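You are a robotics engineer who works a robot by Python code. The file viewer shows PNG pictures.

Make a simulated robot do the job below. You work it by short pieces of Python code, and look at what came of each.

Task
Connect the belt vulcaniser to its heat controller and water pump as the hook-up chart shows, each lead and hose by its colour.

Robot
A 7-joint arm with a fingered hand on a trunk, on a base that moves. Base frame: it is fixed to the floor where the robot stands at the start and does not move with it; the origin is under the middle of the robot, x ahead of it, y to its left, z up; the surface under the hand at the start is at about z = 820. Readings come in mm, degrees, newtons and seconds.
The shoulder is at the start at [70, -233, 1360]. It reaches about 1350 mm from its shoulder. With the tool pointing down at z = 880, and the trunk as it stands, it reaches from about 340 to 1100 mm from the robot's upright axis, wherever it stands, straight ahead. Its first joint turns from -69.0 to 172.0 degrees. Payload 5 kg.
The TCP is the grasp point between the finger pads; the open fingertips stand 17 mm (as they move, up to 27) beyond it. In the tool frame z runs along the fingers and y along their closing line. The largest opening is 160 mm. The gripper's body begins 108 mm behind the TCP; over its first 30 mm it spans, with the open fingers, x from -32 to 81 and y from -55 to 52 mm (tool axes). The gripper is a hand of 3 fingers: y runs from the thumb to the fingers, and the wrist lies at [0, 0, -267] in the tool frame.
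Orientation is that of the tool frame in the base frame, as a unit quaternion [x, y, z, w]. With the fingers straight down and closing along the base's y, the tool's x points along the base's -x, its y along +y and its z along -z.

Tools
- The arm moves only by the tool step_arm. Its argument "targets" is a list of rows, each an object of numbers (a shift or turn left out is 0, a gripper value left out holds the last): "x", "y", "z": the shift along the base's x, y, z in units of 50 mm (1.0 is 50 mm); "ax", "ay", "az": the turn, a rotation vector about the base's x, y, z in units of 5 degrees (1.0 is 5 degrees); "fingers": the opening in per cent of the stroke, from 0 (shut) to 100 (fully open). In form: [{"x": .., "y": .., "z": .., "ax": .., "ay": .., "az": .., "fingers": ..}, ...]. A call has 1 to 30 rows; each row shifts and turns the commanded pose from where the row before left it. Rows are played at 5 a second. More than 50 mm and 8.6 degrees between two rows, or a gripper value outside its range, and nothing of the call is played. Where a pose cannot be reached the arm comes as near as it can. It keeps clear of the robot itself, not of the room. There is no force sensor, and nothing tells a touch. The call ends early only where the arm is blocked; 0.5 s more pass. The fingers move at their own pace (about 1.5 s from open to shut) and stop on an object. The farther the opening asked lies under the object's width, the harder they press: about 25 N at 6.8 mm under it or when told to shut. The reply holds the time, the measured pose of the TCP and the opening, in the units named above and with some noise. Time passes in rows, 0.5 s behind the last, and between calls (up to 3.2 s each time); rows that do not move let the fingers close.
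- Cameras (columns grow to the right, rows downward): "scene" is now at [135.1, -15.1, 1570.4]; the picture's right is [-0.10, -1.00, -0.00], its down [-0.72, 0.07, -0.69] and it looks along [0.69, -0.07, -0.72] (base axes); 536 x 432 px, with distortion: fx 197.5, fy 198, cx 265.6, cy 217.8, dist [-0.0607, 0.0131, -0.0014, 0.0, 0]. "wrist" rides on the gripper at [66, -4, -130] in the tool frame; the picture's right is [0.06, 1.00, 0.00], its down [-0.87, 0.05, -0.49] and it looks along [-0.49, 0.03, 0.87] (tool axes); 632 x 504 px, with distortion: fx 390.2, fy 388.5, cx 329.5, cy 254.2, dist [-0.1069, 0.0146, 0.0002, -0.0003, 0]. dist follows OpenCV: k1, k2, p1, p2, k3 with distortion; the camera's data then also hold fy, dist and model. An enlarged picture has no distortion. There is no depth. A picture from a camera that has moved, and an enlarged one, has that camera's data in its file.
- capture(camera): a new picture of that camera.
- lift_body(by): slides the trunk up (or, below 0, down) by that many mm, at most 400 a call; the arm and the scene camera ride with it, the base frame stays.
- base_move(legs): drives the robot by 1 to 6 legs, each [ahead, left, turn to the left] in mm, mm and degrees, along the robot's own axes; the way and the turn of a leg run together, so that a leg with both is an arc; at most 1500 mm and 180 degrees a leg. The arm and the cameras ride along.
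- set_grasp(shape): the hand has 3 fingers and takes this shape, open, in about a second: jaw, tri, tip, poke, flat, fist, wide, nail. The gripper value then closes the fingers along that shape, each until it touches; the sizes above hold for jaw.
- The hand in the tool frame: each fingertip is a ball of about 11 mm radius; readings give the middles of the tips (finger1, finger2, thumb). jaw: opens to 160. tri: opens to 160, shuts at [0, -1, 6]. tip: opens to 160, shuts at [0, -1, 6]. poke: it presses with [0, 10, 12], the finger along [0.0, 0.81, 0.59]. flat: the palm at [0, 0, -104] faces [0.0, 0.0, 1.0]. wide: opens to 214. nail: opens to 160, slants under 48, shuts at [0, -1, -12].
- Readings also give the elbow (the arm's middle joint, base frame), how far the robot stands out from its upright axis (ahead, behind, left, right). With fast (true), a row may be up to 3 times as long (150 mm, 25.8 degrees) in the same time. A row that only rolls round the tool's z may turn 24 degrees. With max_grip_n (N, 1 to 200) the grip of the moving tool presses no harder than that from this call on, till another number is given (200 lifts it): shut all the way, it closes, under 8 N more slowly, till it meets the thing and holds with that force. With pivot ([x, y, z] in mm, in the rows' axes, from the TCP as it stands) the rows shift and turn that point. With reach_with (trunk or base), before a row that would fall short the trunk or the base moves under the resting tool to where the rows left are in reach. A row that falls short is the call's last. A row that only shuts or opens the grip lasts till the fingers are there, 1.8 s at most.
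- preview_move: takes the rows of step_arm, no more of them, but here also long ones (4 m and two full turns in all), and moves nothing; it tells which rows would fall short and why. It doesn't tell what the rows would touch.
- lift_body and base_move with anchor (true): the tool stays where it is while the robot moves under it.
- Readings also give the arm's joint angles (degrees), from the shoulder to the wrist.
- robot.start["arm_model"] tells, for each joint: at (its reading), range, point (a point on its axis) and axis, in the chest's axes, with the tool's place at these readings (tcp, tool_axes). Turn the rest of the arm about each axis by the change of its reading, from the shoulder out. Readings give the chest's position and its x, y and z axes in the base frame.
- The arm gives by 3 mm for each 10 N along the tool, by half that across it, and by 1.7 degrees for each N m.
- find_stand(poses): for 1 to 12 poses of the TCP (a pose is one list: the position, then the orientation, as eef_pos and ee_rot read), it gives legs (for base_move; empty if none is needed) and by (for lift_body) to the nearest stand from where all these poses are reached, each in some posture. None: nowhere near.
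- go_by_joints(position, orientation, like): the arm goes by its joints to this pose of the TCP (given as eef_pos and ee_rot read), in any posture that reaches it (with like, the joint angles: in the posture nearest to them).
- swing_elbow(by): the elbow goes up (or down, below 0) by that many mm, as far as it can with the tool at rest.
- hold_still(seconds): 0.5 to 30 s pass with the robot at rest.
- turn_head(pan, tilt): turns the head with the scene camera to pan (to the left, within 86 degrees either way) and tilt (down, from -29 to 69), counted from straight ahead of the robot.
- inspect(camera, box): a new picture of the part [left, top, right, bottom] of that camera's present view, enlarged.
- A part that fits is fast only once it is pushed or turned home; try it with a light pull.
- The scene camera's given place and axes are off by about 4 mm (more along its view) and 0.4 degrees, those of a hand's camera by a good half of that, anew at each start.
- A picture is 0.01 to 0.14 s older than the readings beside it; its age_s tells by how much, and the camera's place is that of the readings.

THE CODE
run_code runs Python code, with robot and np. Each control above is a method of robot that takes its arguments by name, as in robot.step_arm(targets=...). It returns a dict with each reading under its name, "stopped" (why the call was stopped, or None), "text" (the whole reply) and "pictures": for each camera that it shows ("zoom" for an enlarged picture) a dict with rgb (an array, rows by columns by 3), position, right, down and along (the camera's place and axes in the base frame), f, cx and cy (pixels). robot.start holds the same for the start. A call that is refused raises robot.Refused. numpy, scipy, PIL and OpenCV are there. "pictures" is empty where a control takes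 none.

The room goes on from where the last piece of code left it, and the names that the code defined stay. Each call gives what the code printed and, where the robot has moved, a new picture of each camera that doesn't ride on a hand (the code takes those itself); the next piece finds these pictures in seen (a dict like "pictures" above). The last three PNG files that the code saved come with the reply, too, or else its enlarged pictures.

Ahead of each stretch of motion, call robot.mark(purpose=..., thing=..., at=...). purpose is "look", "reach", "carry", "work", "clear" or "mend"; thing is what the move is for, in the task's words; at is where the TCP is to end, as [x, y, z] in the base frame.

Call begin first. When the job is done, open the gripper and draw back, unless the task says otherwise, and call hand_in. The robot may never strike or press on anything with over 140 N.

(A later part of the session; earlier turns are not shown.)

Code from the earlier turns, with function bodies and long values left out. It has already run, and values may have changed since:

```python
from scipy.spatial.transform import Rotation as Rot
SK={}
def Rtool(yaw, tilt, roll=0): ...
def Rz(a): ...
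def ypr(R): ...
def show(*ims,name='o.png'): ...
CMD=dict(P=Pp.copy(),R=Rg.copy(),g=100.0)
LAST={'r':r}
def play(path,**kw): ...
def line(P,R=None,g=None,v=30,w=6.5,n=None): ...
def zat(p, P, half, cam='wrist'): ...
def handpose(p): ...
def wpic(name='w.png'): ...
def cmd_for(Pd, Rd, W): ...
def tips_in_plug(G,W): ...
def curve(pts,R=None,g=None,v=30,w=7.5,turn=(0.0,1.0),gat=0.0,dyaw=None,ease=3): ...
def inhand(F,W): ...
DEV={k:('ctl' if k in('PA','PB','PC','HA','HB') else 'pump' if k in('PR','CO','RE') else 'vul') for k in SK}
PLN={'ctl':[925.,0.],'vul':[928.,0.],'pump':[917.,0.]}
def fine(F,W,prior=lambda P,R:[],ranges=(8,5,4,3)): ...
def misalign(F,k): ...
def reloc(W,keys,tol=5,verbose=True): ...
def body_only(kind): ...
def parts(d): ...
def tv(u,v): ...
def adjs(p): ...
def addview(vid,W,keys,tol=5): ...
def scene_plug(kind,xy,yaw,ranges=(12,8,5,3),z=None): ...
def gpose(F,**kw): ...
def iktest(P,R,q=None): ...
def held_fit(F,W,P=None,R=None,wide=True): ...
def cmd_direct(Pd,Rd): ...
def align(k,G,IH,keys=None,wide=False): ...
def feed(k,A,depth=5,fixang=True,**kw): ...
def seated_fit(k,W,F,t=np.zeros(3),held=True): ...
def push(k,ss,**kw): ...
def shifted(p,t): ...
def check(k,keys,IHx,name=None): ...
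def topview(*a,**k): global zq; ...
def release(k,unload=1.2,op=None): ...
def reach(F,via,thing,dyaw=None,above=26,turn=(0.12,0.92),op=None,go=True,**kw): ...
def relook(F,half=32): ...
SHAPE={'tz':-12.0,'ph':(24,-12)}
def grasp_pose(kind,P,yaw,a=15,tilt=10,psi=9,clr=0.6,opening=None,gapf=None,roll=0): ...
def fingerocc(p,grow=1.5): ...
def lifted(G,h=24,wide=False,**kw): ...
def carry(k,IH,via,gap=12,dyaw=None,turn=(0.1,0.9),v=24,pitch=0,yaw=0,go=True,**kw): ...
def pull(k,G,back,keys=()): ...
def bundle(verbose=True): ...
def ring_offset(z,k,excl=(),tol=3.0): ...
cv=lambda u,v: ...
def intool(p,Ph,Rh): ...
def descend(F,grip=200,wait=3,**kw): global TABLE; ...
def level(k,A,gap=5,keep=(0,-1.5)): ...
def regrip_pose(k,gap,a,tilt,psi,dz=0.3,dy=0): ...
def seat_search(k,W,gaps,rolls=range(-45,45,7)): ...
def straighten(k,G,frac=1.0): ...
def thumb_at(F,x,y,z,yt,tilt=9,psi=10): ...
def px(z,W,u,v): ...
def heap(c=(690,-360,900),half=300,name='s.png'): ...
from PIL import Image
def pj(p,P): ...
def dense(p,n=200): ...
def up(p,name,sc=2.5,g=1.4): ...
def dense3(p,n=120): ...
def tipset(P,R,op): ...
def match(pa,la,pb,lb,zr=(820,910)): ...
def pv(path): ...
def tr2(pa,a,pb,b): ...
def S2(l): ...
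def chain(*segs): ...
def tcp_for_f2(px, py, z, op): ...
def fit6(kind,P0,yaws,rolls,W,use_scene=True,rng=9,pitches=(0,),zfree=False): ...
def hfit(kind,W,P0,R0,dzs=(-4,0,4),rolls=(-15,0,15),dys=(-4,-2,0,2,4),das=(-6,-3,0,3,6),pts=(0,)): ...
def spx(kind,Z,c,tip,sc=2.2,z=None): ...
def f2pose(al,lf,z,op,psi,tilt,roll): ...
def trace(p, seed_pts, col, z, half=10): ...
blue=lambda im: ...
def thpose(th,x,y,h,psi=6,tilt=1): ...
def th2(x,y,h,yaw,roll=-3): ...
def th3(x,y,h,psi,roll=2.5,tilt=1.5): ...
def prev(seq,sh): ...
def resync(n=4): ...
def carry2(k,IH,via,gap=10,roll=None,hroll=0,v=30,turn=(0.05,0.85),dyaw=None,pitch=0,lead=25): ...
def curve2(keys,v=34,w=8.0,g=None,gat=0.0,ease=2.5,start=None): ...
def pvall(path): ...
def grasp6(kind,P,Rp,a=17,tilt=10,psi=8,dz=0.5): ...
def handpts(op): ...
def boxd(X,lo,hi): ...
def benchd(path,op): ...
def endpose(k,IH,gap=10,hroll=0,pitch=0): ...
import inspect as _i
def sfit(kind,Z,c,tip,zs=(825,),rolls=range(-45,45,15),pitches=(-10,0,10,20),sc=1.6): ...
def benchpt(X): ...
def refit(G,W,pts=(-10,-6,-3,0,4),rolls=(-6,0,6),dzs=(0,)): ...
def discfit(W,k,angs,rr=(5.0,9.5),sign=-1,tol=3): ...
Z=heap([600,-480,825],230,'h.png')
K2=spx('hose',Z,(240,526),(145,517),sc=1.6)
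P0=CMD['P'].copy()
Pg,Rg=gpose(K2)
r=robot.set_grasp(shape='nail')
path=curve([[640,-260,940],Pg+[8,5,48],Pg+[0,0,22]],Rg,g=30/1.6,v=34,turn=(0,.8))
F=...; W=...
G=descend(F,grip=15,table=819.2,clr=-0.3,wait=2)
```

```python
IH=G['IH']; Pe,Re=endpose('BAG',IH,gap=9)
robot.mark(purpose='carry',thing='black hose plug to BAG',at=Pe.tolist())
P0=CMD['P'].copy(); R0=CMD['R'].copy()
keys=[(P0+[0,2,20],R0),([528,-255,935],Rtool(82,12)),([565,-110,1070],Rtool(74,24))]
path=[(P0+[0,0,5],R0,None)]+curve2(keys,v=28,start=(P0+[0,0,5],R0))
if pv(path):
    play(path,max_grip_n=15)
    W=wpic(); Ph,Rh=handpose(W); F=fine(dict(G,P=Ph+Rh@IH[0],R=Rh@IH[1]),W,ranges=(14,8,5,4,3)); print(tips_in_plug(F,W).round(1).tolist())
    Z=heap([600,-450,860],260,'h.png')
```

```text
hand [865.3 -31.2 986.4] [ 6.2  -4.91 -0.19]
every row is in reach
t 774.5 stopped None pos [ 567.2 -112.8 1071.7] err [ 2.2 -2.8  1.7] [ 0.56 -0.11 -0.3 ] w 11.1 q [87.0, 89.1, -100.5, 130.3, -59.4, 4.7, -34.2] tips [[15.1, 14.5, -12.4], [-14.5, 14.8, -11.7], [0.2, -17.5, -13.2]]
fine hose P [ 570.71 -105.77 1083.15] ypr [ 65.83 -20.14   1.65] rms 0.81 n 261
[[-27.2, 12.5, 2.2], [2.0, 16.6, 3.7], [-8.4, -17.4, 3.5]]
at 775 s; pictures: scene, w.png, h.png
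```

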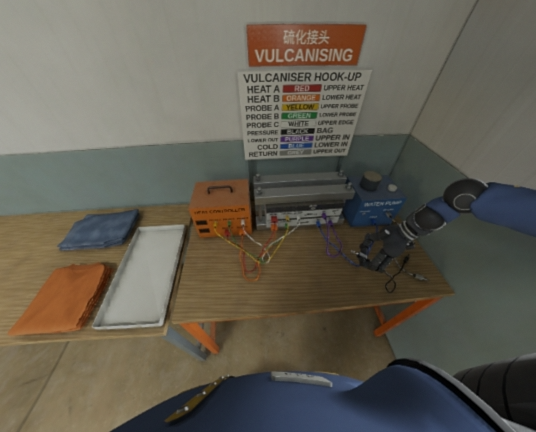

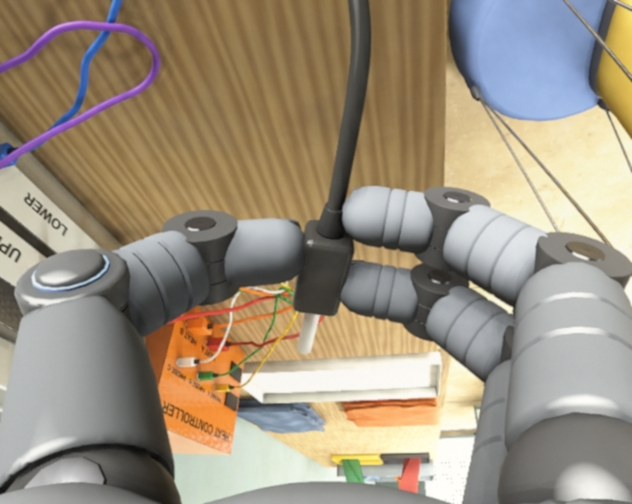

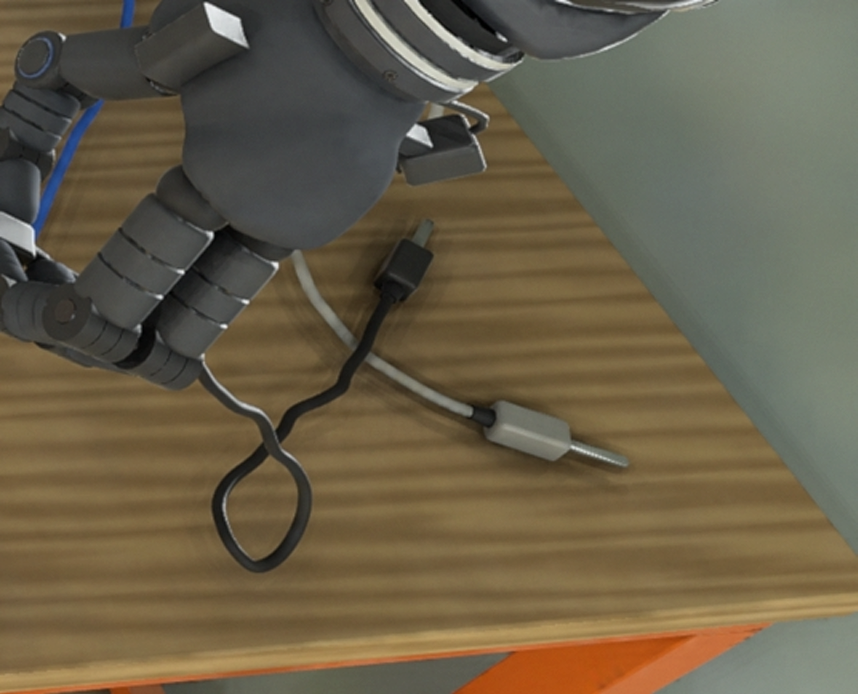

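```python
IH=inhand(F,W); Pe,Re=endpose('BAG',IH,gap=9)
keys=[([680,-48,1050],Rtool(42,16)),(Pe+[-45,-1,4],Re),(Pe,Re)]
path=curve2(keys,v=28)
if pv(path):
    play(path,max_grip_n=15)
    A=align('BAG',G,IH,keys=['BAG'],wide=False)
    Z=heap([650,-400,860],300,'h.png')
```

```text
hand [864.5 -31.3 987.3] [ 6.36 -4.23  0.02]
every row is in reach
t 778.5 stopped None pos [868.5 -34.2 988.1] err [ 3.99 -2.92  0.78] [ 0.1  -0.35  0.07] w 11.1 q [85.5, 47.7, -101.0, 95.5, -72.4, -7.8, 40.7] tips [[15.1, 14.5, -12.4], [-14.5, 14.8, -11.7], [0.2, -17.5, -13.2]]
reloc ['BAG'] [-0.03 -0.1  -0.04] res [0.0] sd [0.98 0.1  0.85]
fine hose P [877.2  -32.65 997.25] ypr [-0.75 -0.85 -1.52] rms 0.81 n 259
shift in hand [-0.21  0.03  0.27] [ 0.61 -0.39 -0.4 ] tips [[-27.4, 12.5, 2.8], [1.9, 16.5, 4.1], [-8.7, -17.4, 3.7]]
BAG tip - socket (along, left, up) [-5.83 -0.71  1.77] angles [ 0.36 -0.85 -1.52]
hand-cmd [ 2.98 -1.12  0.77]
at 779 s; pictures: scene, w.png, o.png, h.png
```

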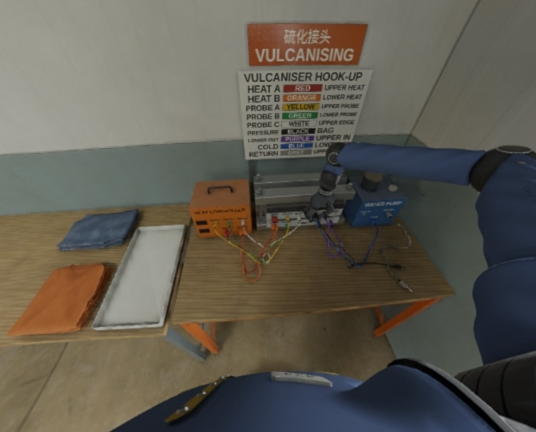

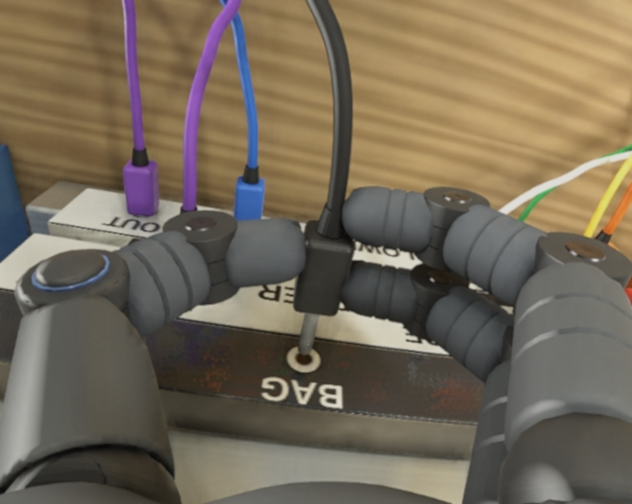

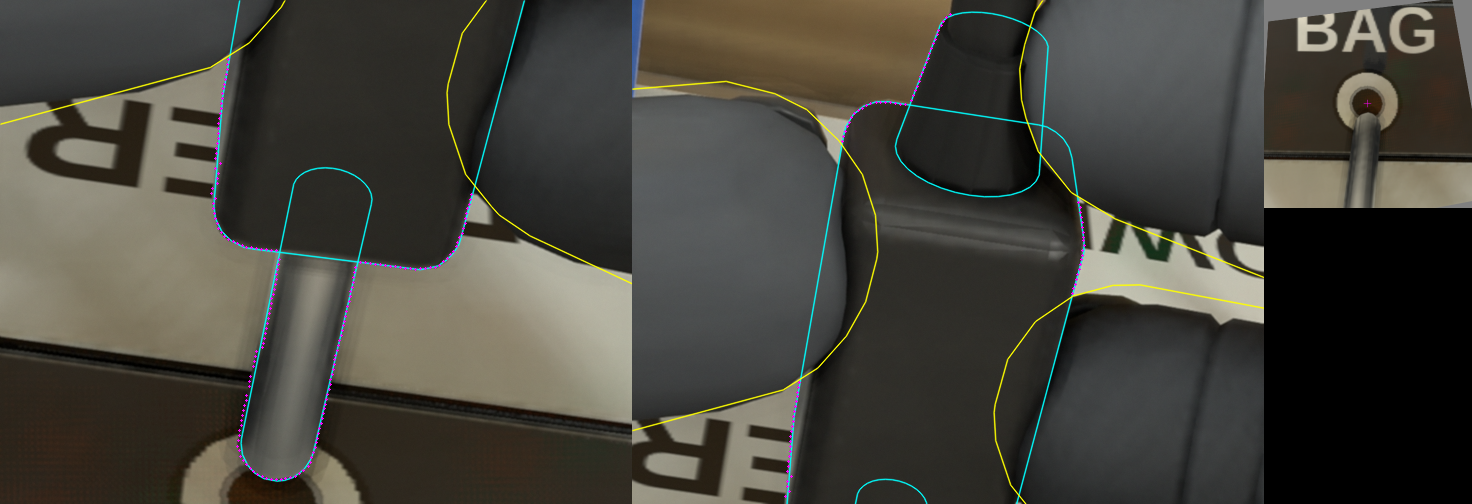

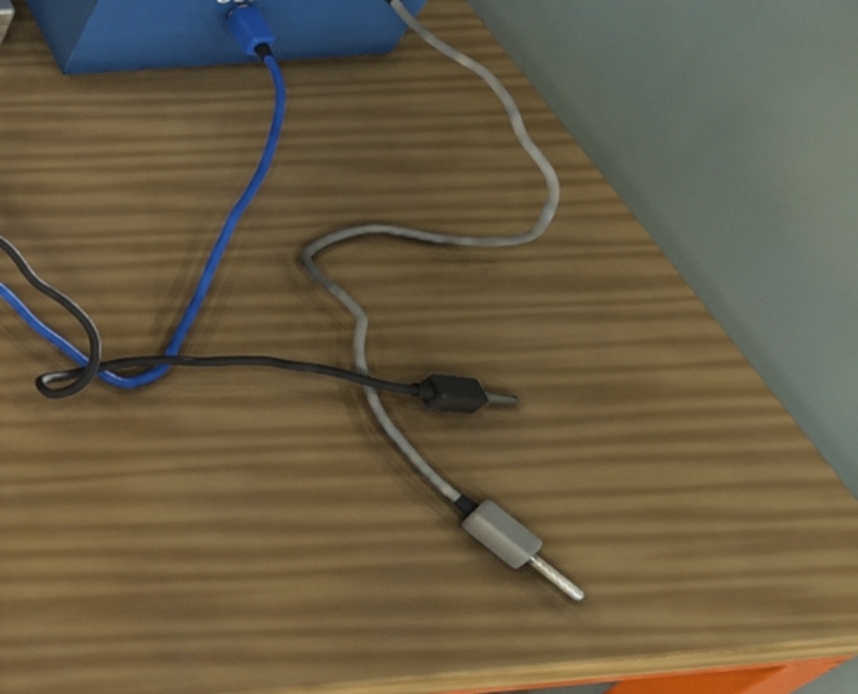

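```python
robot.mark(purpose='work',thing='black hose plug into BAG',at=(CMD['P']+[40,0,-2]).tolist())
feed('BAG',A,depth=15,max_grip_n=22)
C=check('BAG',[],A['IH'])
```

```text
correction [ 0.01  0.71 -1.77] [-0.  0. -0.]
t 780.5 stopped None pos [886.2 -32.3 986.1] err [ 0.85 -1.32  0.55] [ 0.1  -0.35  0.07] w 9.2 q [85.3, 46.3, -100.8, 92.3, -72.3, -7.0, 38.9] tips [[14.8, 14.3, -11.2], [-14.5, 14.8, -11.7], [0.2, -17.5, -13.2]]
BAG face of plug - socket [-17.68   1.38  -0.41] angles [2.04 0.02 0.95] rms 1.17 n 185
ring [1.52 0.  ] score 0.35 120 t [-0.    0.55 -0.73] -> [-0.13 -0.97 -0.62]
BAG face of plug - socket [-17.68  -0.13  -0.34] angles [ 2.01 -0.32  0.98] rms 0.93 n 184
hand - cmd [ 1.18 -1.86  0.08] tips [[-25.8, 12.8, -0.1], [3.2, 16.2, 2.5], [-8.4, -17.4, 3.4]]
at 781 s; pictures: scene, o.png
```

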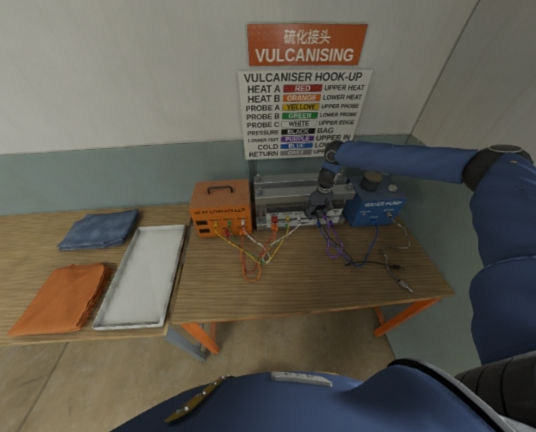

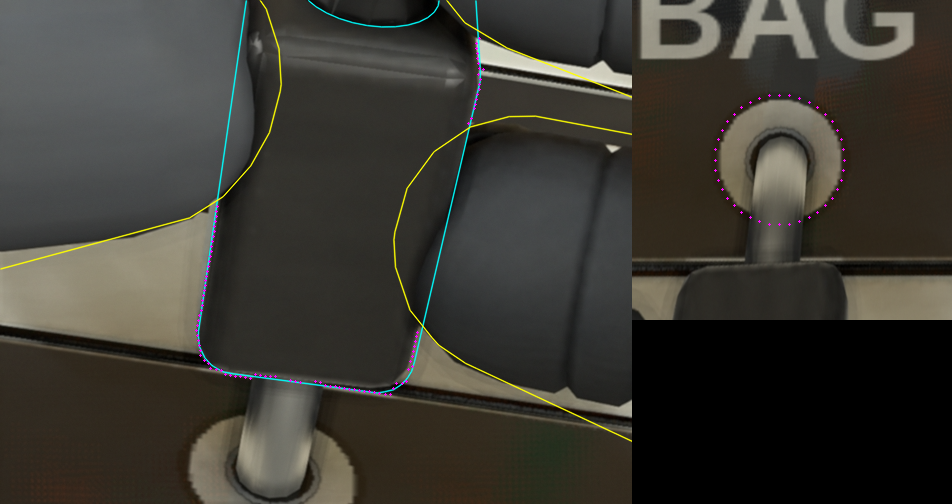

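```python
P0=CMD['P'].copy(); n=Rz(PLN[DEV['BAG']][1])[:,0]
off=np.array([0,0.0,0.4])
play([(P0+off+n*s,CMD['R'],None) for s in (3.5,7.5,11.5,15,18,20.5,22.3,23.5)],max_grip_n=30)
C=check('BAG',[],C['IH'])
z=zat(C['W'],SK['BAG']-C['t']-[5,0,0],22); Image.fromarray(np.clip(z['rgb']*2.2,0,255).astype(np.uint8)).save('z.png')
```

```text
t 782.6 stopped None pos [905.6 -32.8 986.1] err [-3.24 -1.37  0.15] [ 0.11 -0.47  0.07] w 8.8 q [85.2, 44.7, -100.6, 88.8, -72.2, -6.3, 37.2] tips [[14.8, 14.3, -11.2], [-15.5, 14.9, -11.7], [0.2, -17.5, -13.2]]
BAG face of plug - socket [ 1.21  0.95 -0.52] angles [ 1.1  -1.13 -0.77] rms 0.77 n 157
ring [4.4 4.4] score 0.05 51 t [0.   0.15 0.18] -> [0.   0.07 0.09]
BAG face of plug - socket [ 1.2   0.87 -0.6 ] angles [ 1.1 -1.1 -0.7] rms 0.79 n 157
hand - cmd [-3.04 -0.23 -0.7 ] tips [[-25.6, 12.8, 0.6], [4.4, 16.7, 3.1], [-7.7, -17.3, 3.1]]
at 783 s; pictures: scene, o.png, z.png
```

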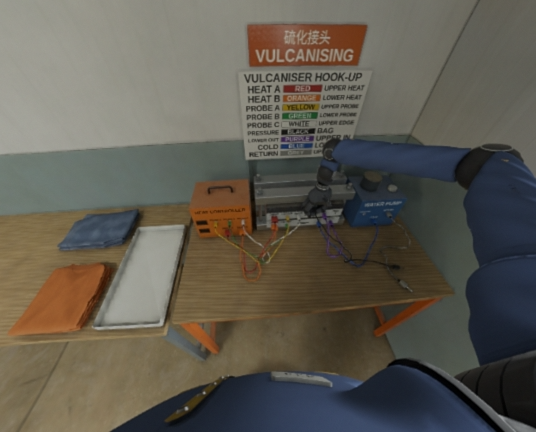

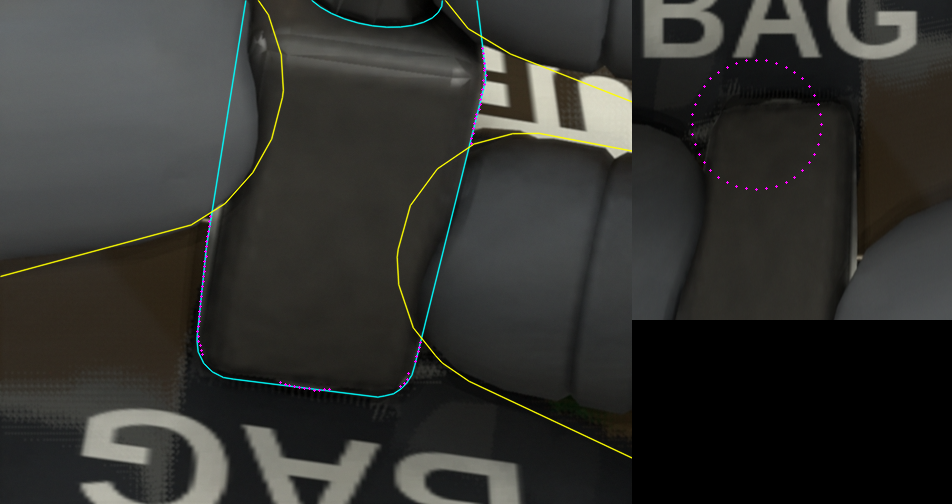

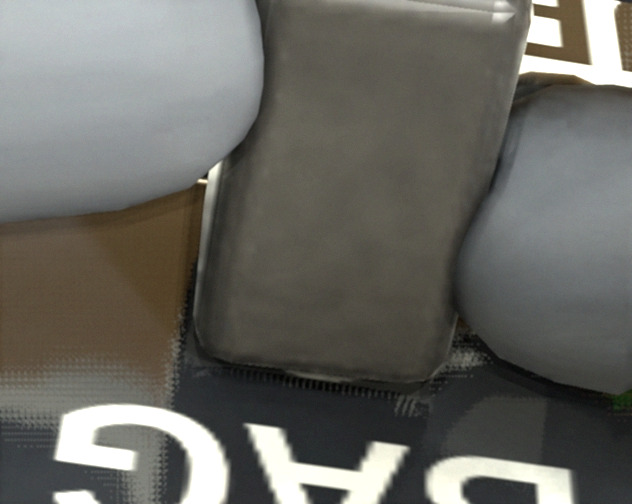

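```python
C2=pull('BAG',C,7.4)
Image.fromarray(np.clip(np.hstack([C['ring'],C2['ring']])*2.0,0,255).astype(np.uint8)).save('z.png')
Z=heap([650,-400,860],300,'h.png')
```

```text
t 783.2 stopped None pos [905.1 -32.7 986.2] err [ 3.66 -1.41  0.25] [ 0.12 -0.58  0.07] w 8.7 q [85.2, 45.0, -100.4, 89.4, -72.3, -6.5, 37.5] tips [[14.8, 14.3, -11.2], [-15.5, 14.9, -11.7], [0.2, -17.5, -13.2]]
BAG face of plug - socket [ 1.77  0.76 -0.37] angles [ 0.96 -1.05 -0.83] rms 0.71 n 161
ring [-1.2 -4. ] score 0.01 2 t [-0.    0.48 -0.32] -> [ 0.    0.24 -0.16]
BAG face of plug - socket [ 1.79  0.52 -0.23] angles [ 0.97 -1.08 -0.85] rms 0.62 n 159
hand - cmd [ 4.41 -0.48 -0.12] tips [[-26.2, 12.8, 0.8], [3.8, 16.7, 3.4], [-8.3, -17.2, 3.3]]
at 783 s; pictures: scene, o.png, z.png, h.png
```

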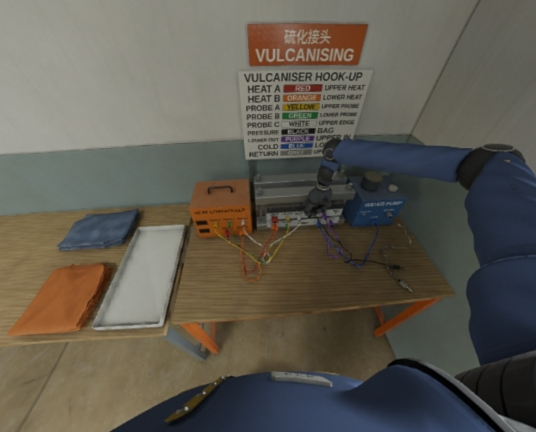

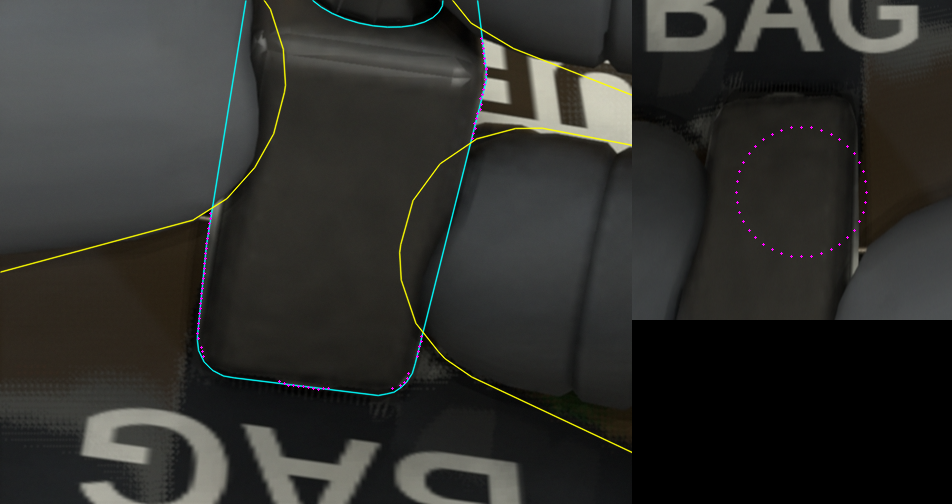

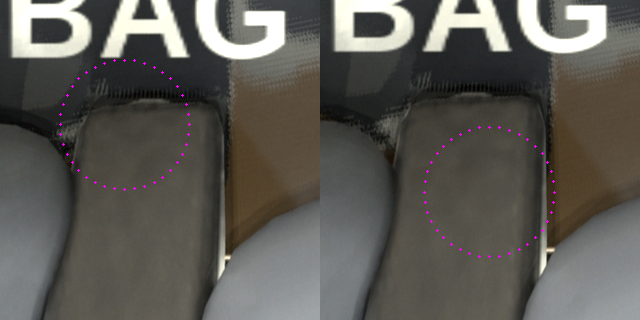

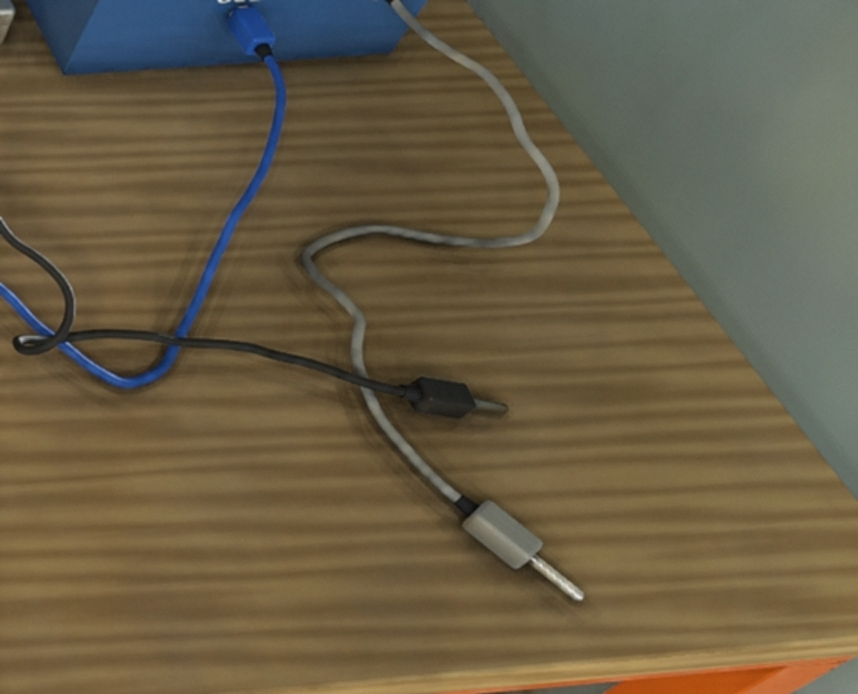

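```python
K1=spx('hose',Z,(441,398),(507,408),sc=1.6); im1=K1['im']
GB=spx('hose',Z,(502,535),(582,598),sc=1.6); Image.fromarray(np.hstack([im1,GB['im']])).save('f.png')
Pg,Rg=gpose(K1); print(Pg,ypr(Rg@Rtool(0,0).T))
n=Rz(PLN[DEV['BAG']][1])[:,0]; P0=CMD['P']+n*1.5; R0=CMD['R']
keys=[(P0+[-2,0,24],R0),(P0+[-45,-18,52],Rtool(2,5)),([745,-240,1000],Rtool(-42,5)),(Pg+[12,22,72],Rg),(Pg+[0,0,24],Rg)]
path=curve2(keys,v=34,g=28/1.6,gat=.4,start=(P0,R0)); pvall(path+[(Pg,Rg,None)])
```

```text
guess [ 633.84 -416.28  828.8 ] -106
scene hose [ 634.55 -415.95  828.8 ] -107.1 rms 0.5
guess [ 545.14 -400.85  828.8 ] -150
scene hose [ 545.96 -401.05  828.8 ] -150.7 rms 0.25
[ 636.75 -406.94  820.35] [-99.12  -5.     0.  ]
21 1 every row is in reach
at 783 s; pictures: scene, f.png
```

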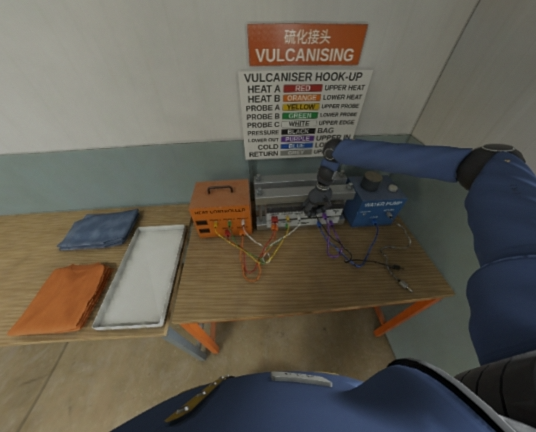

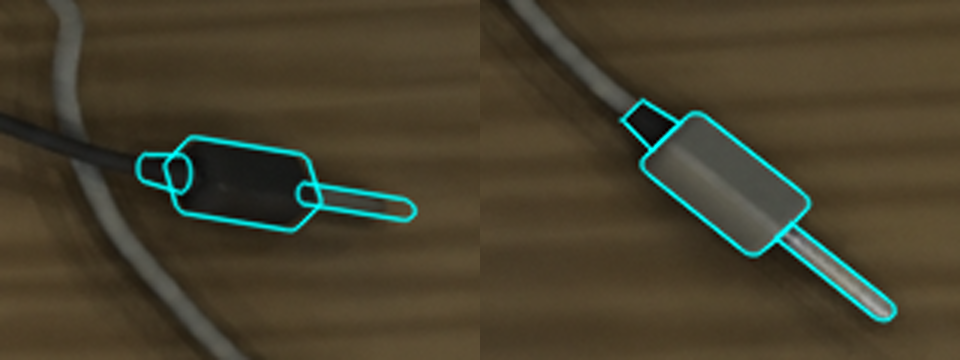

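```python
release('BAG',unload=1.5,op=28)
P0=CMD['P'].copy()
play(path[:5],max_grip_n=200)
Wb=wpic('wb.png')
robot.mark(purpose='reach',thing='second plug of the black hose',at=Pg.tolist())
play(path[5:])
W=wpic(); F=fit6('hose',K1['P'],(-113,-107,-101),(-20,0,20),W,use_scene=False,rng=6); print(tips_in_plug(F,W).round(1), LAST['r']['elbow'])
```

```text
t 784.4 stopped None pos [906.4 -33.3 986.2] err [ 3.46 -1.98  0.25] [ 0.12 -0.47 -0.05] w 27.5 q [85.2, 45.0, -100.4, 89.2, -72.4, -6.4, 37.4] tips [[14.8, 25.0, -10.9], [-14.7, 24.2, -10.7], [0.3, -26.2, -13.0]]
t 785.9 stopped None pos [ 826.8  -89.1 1034.3] err [ 4.09 -0.67  0.13] [ 0.16 -0.42 -0.07] w 27.7 q [91.3, 54.7, -103.6, 103.0, -74.7, -6.9, 57.4] tips [[14.8, 25.0, -10.9], [-14.7, 24.2, -10.7], [0.3, -26.2, -13.0]]
t 789.3 stopped None pos [ 637.8 -410.5  844.8] err [ 1.05 -3.56  0.45] [-0.26  0.34 -0.31] w 27.7 q [73.3, 76.2, -106.2, 93.0, -60.2, -10.6, 115.5] tips [[14.8, 25.0, -10.9], [-14.7, 24.2, -10.7], [0.3, -26.2, -13.0]]
fit6 [ 634.16 -412.64  830.84] [-98.98  11.93  -0.75] rms 0.74 score 6.4
[[-24.7  28.1  18.4]
 [  3.5  27.   26.8]
 [-11.9 -23.3  24.2]] [295.1, -467.2, 1440.1]
at 789 s; pictures: scene, wb.png, w.png, o.png
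```

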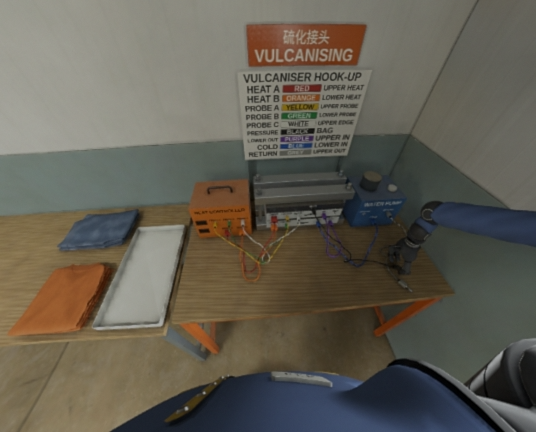

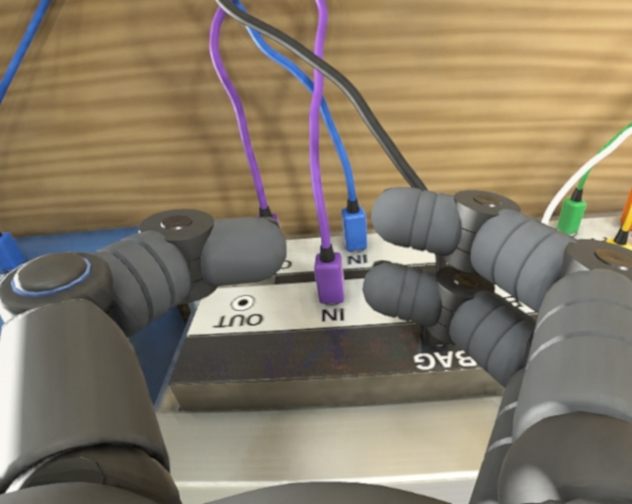

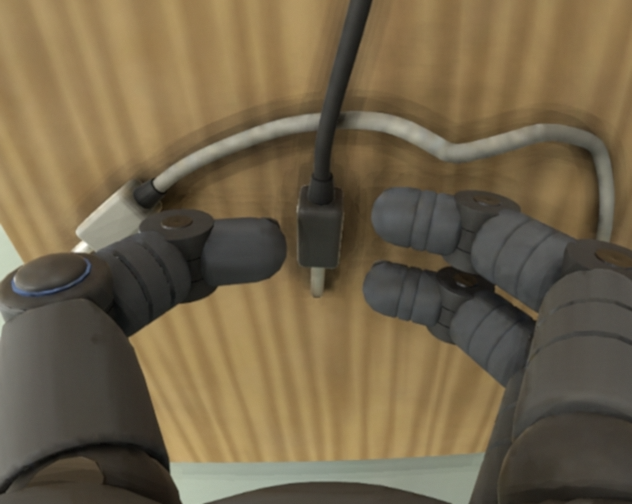

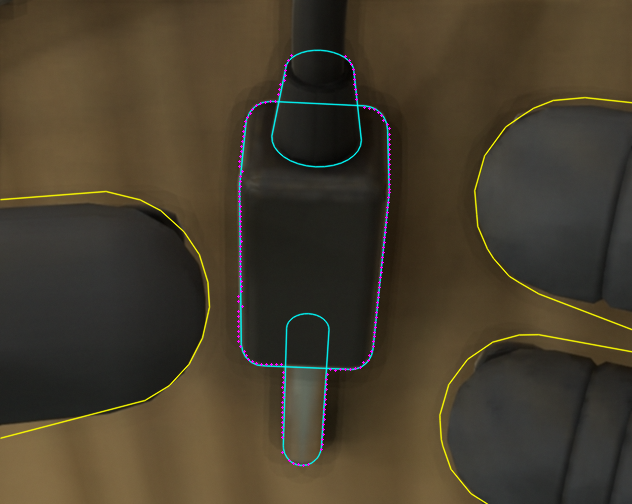

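```python
F=fine(F,W); v=np.array(W['position'])-F['P']; v/=np.linalg.norm(v); y_,p_,r_=ypr(F['R'])
zc=820+17*np.sin(np.radians(p_))+9*np.cos(np.radians(p_))-0.4; Pk=F['P']+v*np.clip((zc-F['P'][2])/v[2],-1.5,1.5); print(Pk,zc)
Rp=Rot.from_euler('ZYX',[y_,p_,0],degrees=True).as_matrix(); Pg,Rg=grasp6('hose',Pk,Rp,a=15,tilt=9,psi=8,dz=1.2)
tp=np.array([[15,24,-11],[-15,24,-11],[0,-26,-13]])@Rg.T+Pg; print(ypr(Rg@Rtool(0,0).T),tp.round(1))
Pc,Rc=cmd_for(Pg,Rg,W); P0=CMD['P'].copy(); d=Pc-P0; print(d); rs=line(Pc,Rg,n=3)
path=[(P0+d*[min(1,s*2.2),min(1,s*2.2),s],rs[min(i,2)][1],None) for i,s in enumerate((.2,.5,.8,1))]+[(Pc,Rg,None)]
play(path)
W=wpic(); F2=fine(F,W,ranges=(14,10,6,4,3)); print(tips_in_plug(F2,W).round(1)); show(F2['im'])
```

```text
fine hose P [ 634.31 -411.69  832.27] ypr [-98.85  12.41   0.58] rms 0.64 n 408
[ 634.29 -411.82  832.04] 832.0428453094523
[-90.94   3.29   1.72] [[ 659.4 -387.6  836. ]
 [ 658.9 -417.5  834.3]
 [ 609.1 -401.7  835.6]]
[ -2.59   6.79 -20.75]
t 790.6 stopped None pos [ 635.5 -403.8  823.6] err [ 1.34 -3.65 -0.  ] [-0.27  0.38 -0.3 ] w 27.7 q [72.4, 77.5, -108.4, 90.6, -52.4, -1.9, 103.6] tips [[14.8, 25.0, -10.9], [-14.7, 24.2, -10.7], [0.3, -26.2, -13.0]]
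fine hose P [ 634.63 -406.44  832.59] ypr [-98.31   5.46   3.81] rms 0.99 n 103
[[-21.   23.9  -0.5]
 [  8.4  26.7   0.4]
 [ -0.4 -24.9   4.9]]
at 791 s; pictures: scene, w.png, o.png
```

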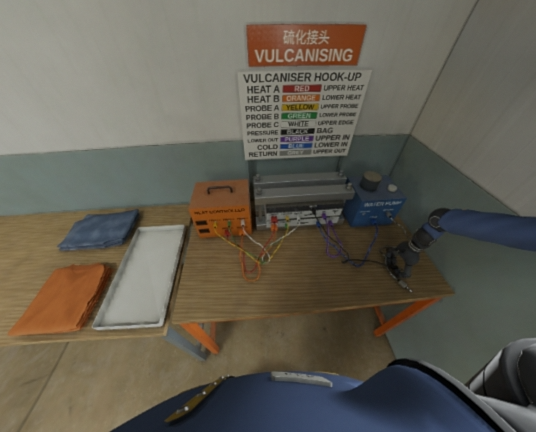

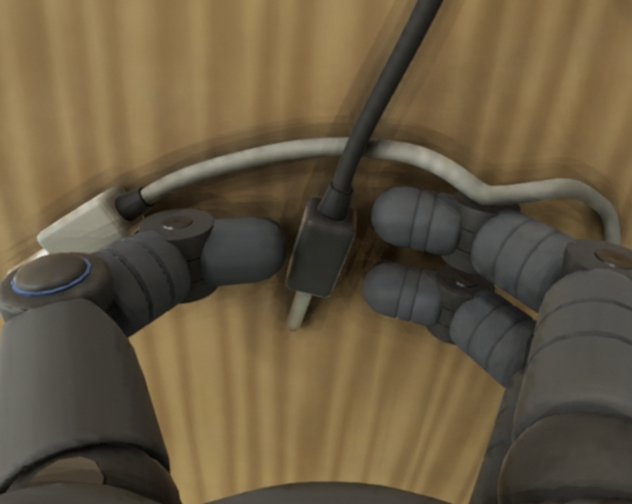

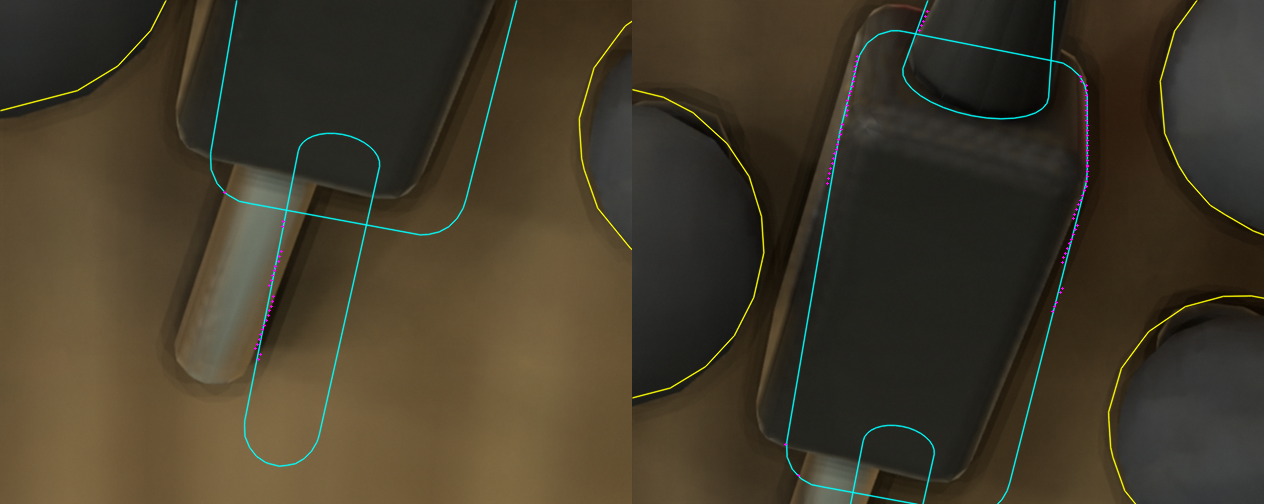

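```python
F2=fit6('hose',np.array([633,-405,831.]),(-112,-108,-104),(0,),W,use_scene=False,rng=3,pitches=(4,10),zfree=True)
F2=refit(F2,W,pts=(-4,0,4),rolls=(0,))
```

```text
fit6 [ 633.17 -404.36  832.39] [-104.25   12.36    0.5 ] rms 0.55 score 8.1
[(np.float32(11.8), 0.61), (np.float32(11.8), 0.61), (np.float32(11.8), 0.6)]
refit [ 633.21 -404.5   832.15] [-104.27   12.13    0.48] tips [[-21.9, 23.4, -1.3], [6.7, 29.3, 3.0], [3.2, -23.2, 4.7]]
at 791 s; pictures: o.png
```

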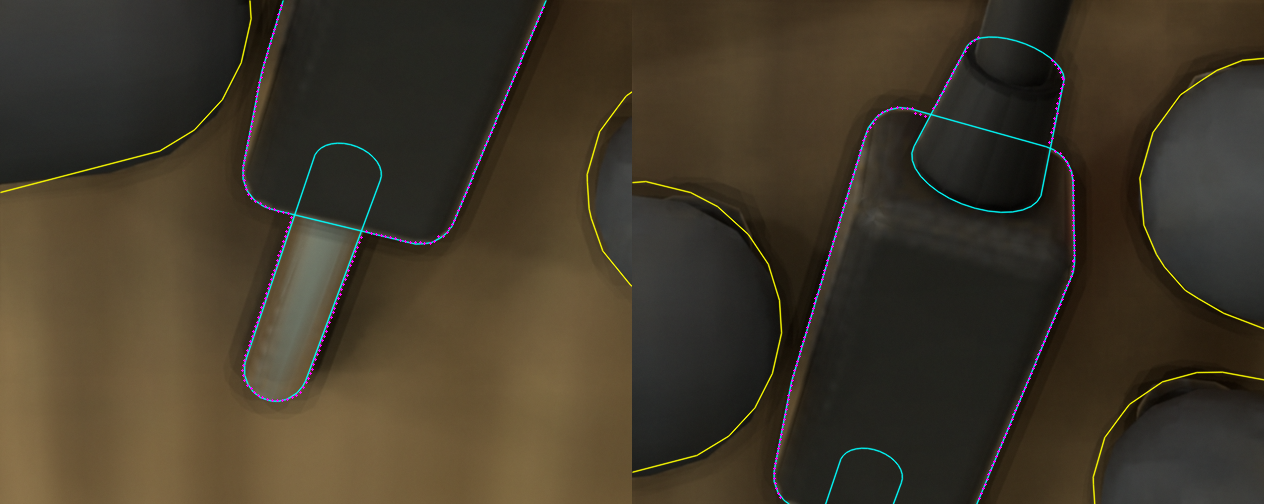

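```python
y_,p_,r_=ypr(F2['R']); Pk=F2['P']+Rz(y_)@[-3,0,0]
Rp=Rot.from_euler('ZYX',[y_,p_,0],degrees=True).as_matrix(); Pg,Rg=grasp6('hose',Pk,Rp,a=15,tilt=9,psi=9,dz=1.0)
Pc,Rc=cmd_for(Pg,Rg,W); print(Pc-CMD['P'])
play([(Pc,Rg,None),(Pc,Rg,None),(Pc,Rg,0),(Pc,Rg,None)],max_grip_n=15)
W=wpic(); G=hfit('hose',W,Pk,Rp,dzs=(-2,2),rolls=(0,),das=(-4,0,4),pts=(-6,0)); G=refit(G,W,pts=(-5,0,5),rolls=(0,))
```

```text
[-0.23 11.27 -0.23]
t 792.6 stopped None pos [ 636.5 -390.3  824.4] err [ 2.57 -1.42  1.03] [-0.28  0.26 -0.1 ] w 13.4 q [71.8, 77.5, -107.7, 92.3, -52.1, -3.7, 109.1] tips [[14.6, 16.4, -12.1], [-15.0, 14.5, -11.7], [-0.2, -19.1, -14.6]]
fine hose P [ 632.76 -394.21  833.07] ypr [-103.77    9.94    0.22] rms 0.82 n 269
tips [[-21.0, 15.5, 0.3], [8.4, 17.8, 3.6], [-1.7, -17.6, 4.7]]
[(np.float32(8.0), 0.77), (np.float32(8.0), 0.78), (np.float32(8.0), 0.78)]
refit [ 632.76 -394.16  833.14] [-103.75    9.93    0.29] tips [[-20.9, 15.6, 0.3], [8.5, 17.9, 3.6], [-1.7, -17.5, 4.6]]
at 793 s; pictures: scene, w.png, o.png
```

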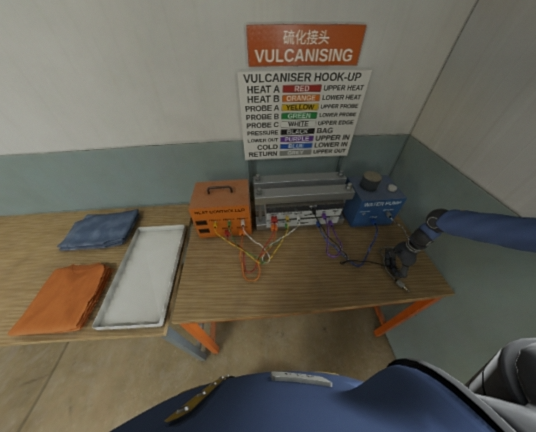

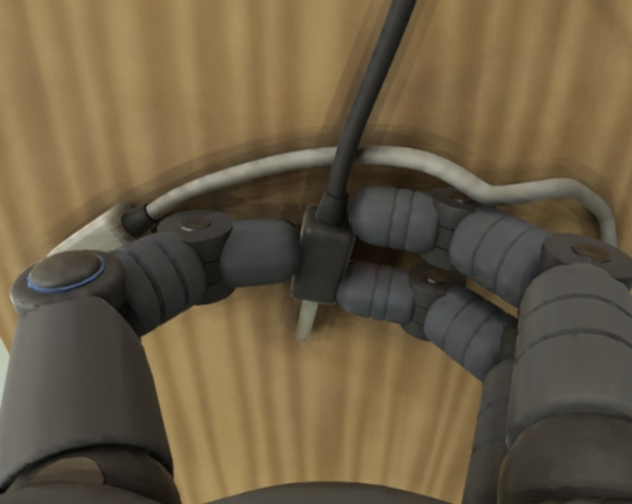

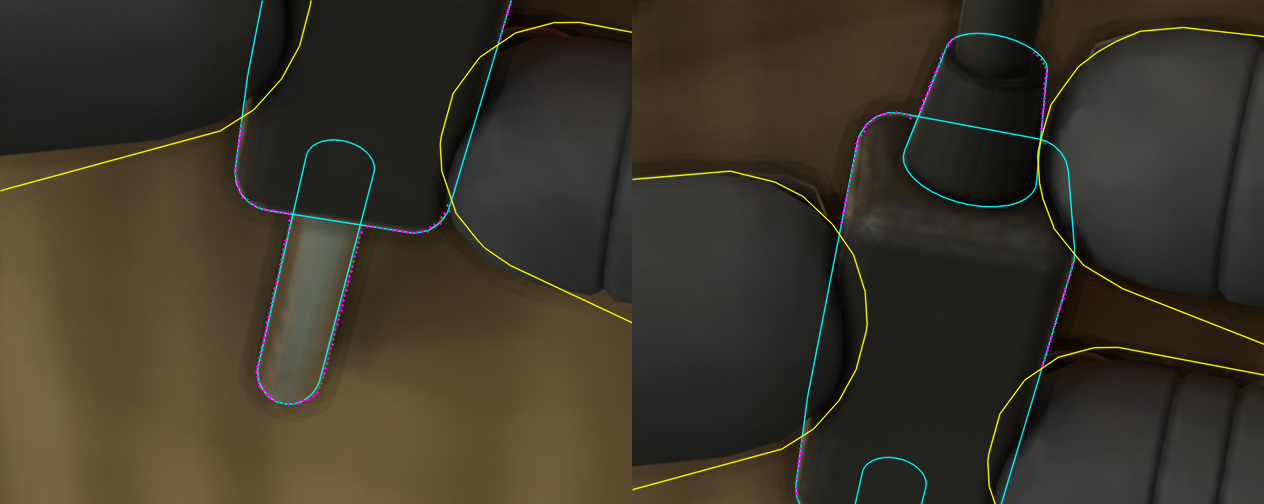

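```python
IH=G['IH']; Pe,Re=endpose('PR',IH,gap=9)
robot.mark(purpose='carry',thing='black hose plug to PRESSURE',at=Pe.tolist())
P0=CMD['P'].copy(); R0=CMD['R'].copy(); tl=-ypr(Re@Rtool(0,0).T)[1]
keys=[(P0+[0,0,22],R0),([690,-385,895],Rtool(-62,tl)),([770,-352,922],Rtool(-18,tl)),(Pe+[-30,-1,1],Re),(Pe,Re)]
path=[(P0+[0,0,5],R0,None)]+curve2(keys,v=26,start=(P0+[0,0,5],R0))
if pv(path):
    play(path,max_grip_n=15)
    A=align('PR',G,IH,keys=['PR'],wide=False)
    Z=heap([650,-400,860],300,'h.png')
```

```text
hand [ 865.  -334.8  920.9] [ 7.03 -7.16 -0.07]
every row is in reach
t 796.7 stopped None pos [ 866.3 -337.7  923.1] err [ 1.26 -2.94  2.15] [ 0.17 -0.64 -0.58] w 11.6 q [85.6, 61.7, -110.9, 78.9, -57.5, 0.6, 11.6] tips [[15.2, 16.9, -10.1], [-15.0, 14.5, -11.7], [0.1, -20.0, -13.2]]
reloc ['PR'] [-0.63  2.06 -0.56] res [0.0] sd [1.   0.1  0.83]
fine hose P [ 871.14 -339.44  932.09] ypr [-1.96 -1.94  0.07] rms 0.89 n 285
shift in hand [-0.76  0.14  1.53] [ 0.23 -1.28  0.29] tips [[-22.4, 15.6, 0.1], [7.6, 17.6, 4.8], [-2.4, -18.7, 4.7]]
PR tip - socket (along, left, up) [-6.29 -1.6   2.78] angles [-0.82 -1.94  0.07]
hand-cmd [ 1.92 -1.19  2.07]
at 797 s; pictures: scene, w.png, o.png, h.png
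```

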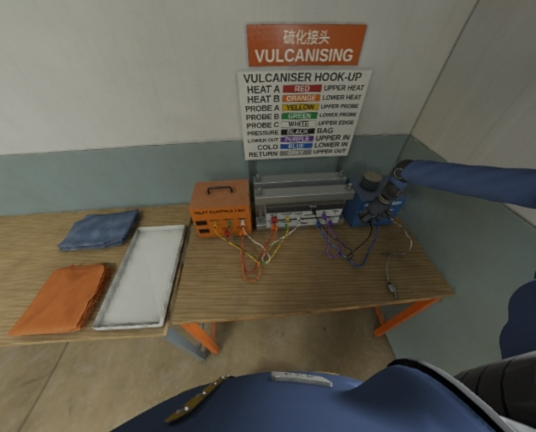

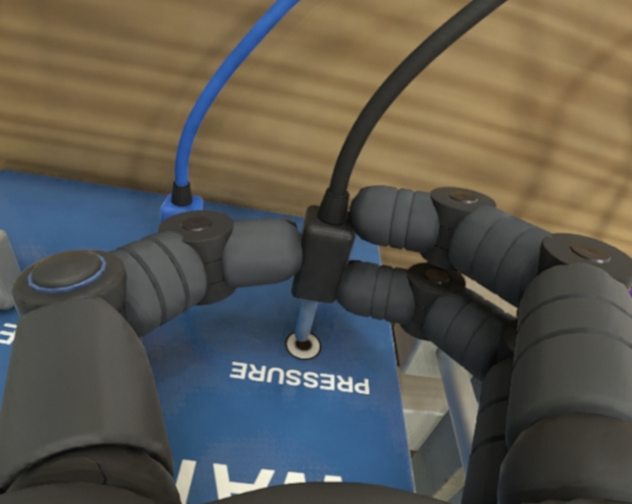

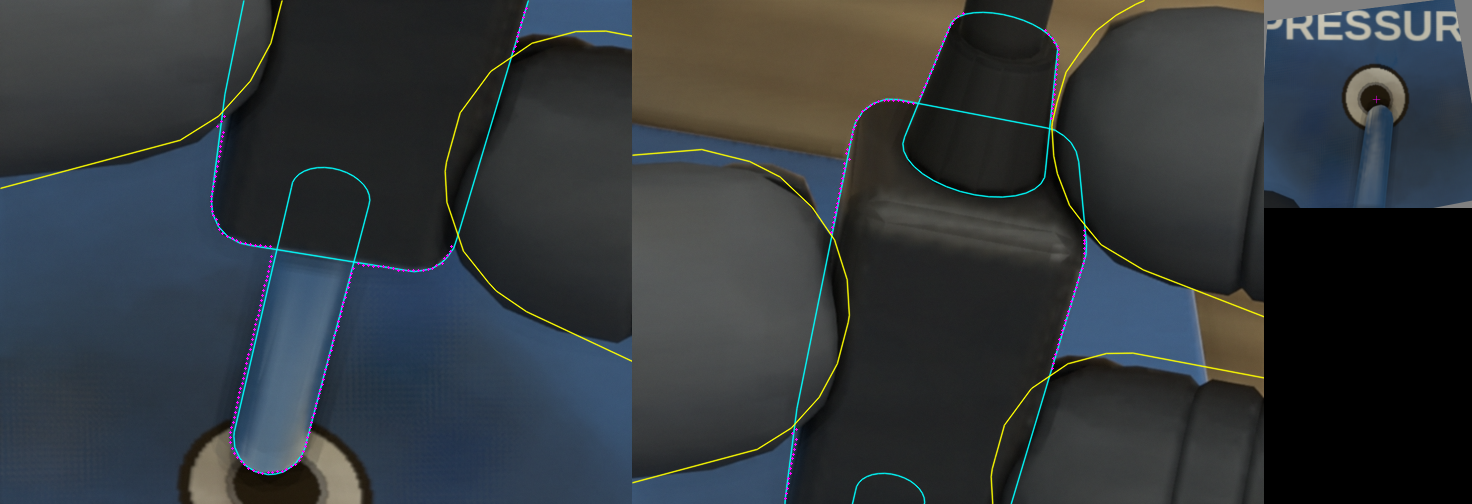

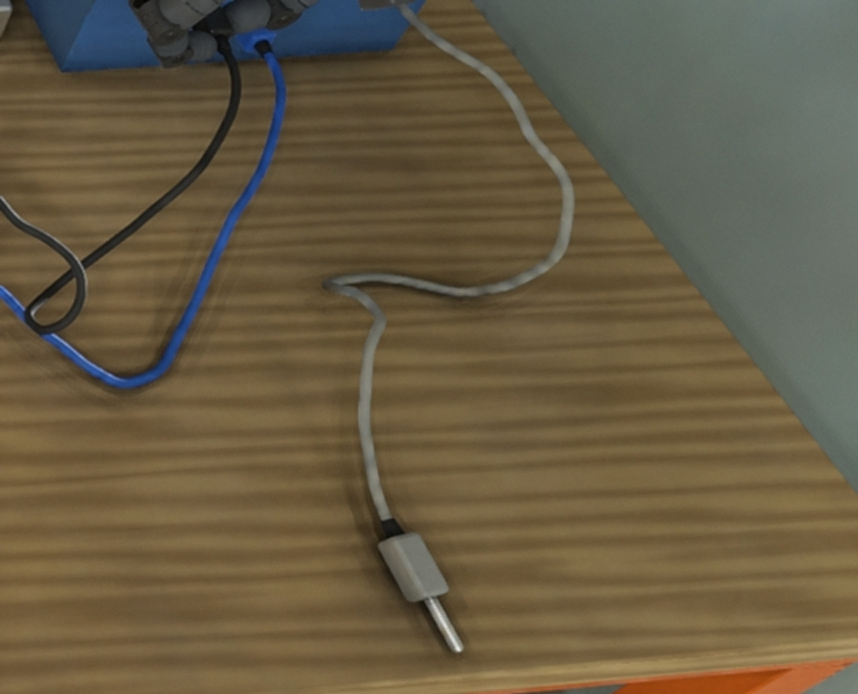

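```python
W=A['W']
(o,d),i2=discfit(W,'PR',np.r_[np.arange(140,360,6),np.arange(0,45,6)],rr=(6,8.6)); Image.fromarray(i2).save('z.png')
M=np.eye(3)-np.outer(d,d); t0=M@(SK['PR']-o); hc=handpose(W)[0]+t0-CMD['P']; exp=np.array(LAST['r']['eef_pos'])-CMD['P']+[-1.2,1.5,0.2]
s=(exp-hc)@d*0.8; t=t0+s*d; print(t0,hc,exp,d,s,t)
A['t']=t; A['e']=misalign(dict(A,P=A['P']+t),'PR')
```

```text
PR [0.98 0.66 7.47] res 0.64
[0.28 1.   0.44] [ 2.83 -2.25  3.07] [ 0.06 -1.44  2.35] [ 0.76  0.07 -0.64] -1.2844926623514108 [-0.7   0.91  1.27]
PR tip - socket (along, left, up) [-6.33 -2.75  4.6 ] angles [-0.82 -1.94  0.07]
at 797 s; pictures: z.png
```

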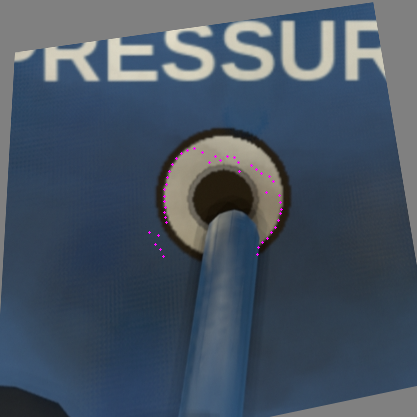

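```python
src=_i.getsource(discfit).replace('tol=3):','c0=(0,0)):').replace('c=np.zeros(2)','c=np.array(c0,float)'); exec(src)
(o,d),i2=discfit(W,'PR',np.r_[np.arange(140,360,6),np.arange(0,45,6)],rr=(6,8.6),c0=(1.9,-1.5)); Image.fromarray(i2).save('z.png')
M=np.eye(3)-np.outer(d,d); t0=M@(SK['PR']-o); hc=handpose(W)[0]+t0-CMD['P']; exp=np.array(LAST['r']['eef_pos'])-CMD['P']+[-1.2,1.5,0.2]
s=(exp-hc)@d*0.8; t=t0+s*d; print(t0,hc,exp,d,s,t)
A['t']=t; A['e']=misalign(dict(A,P=A['P']+t),'PR')
```

```text
PR [ 1.87 -1.56  7.49] res 0.04
[-0.84  1.79 -0.84] [ 1.7  -1.46  1.78] [ 0.06 -1.44  2.35] [ 0.77  0.06 -0.63] -1.3045457240173244 [-1.85  1.71 -0.01]
PR tip - socket (along, left, up) [-7.5  -1.97  3.32] angles [-0.82 -1.94  0.07]
at 797 s; pictures: z.png
```

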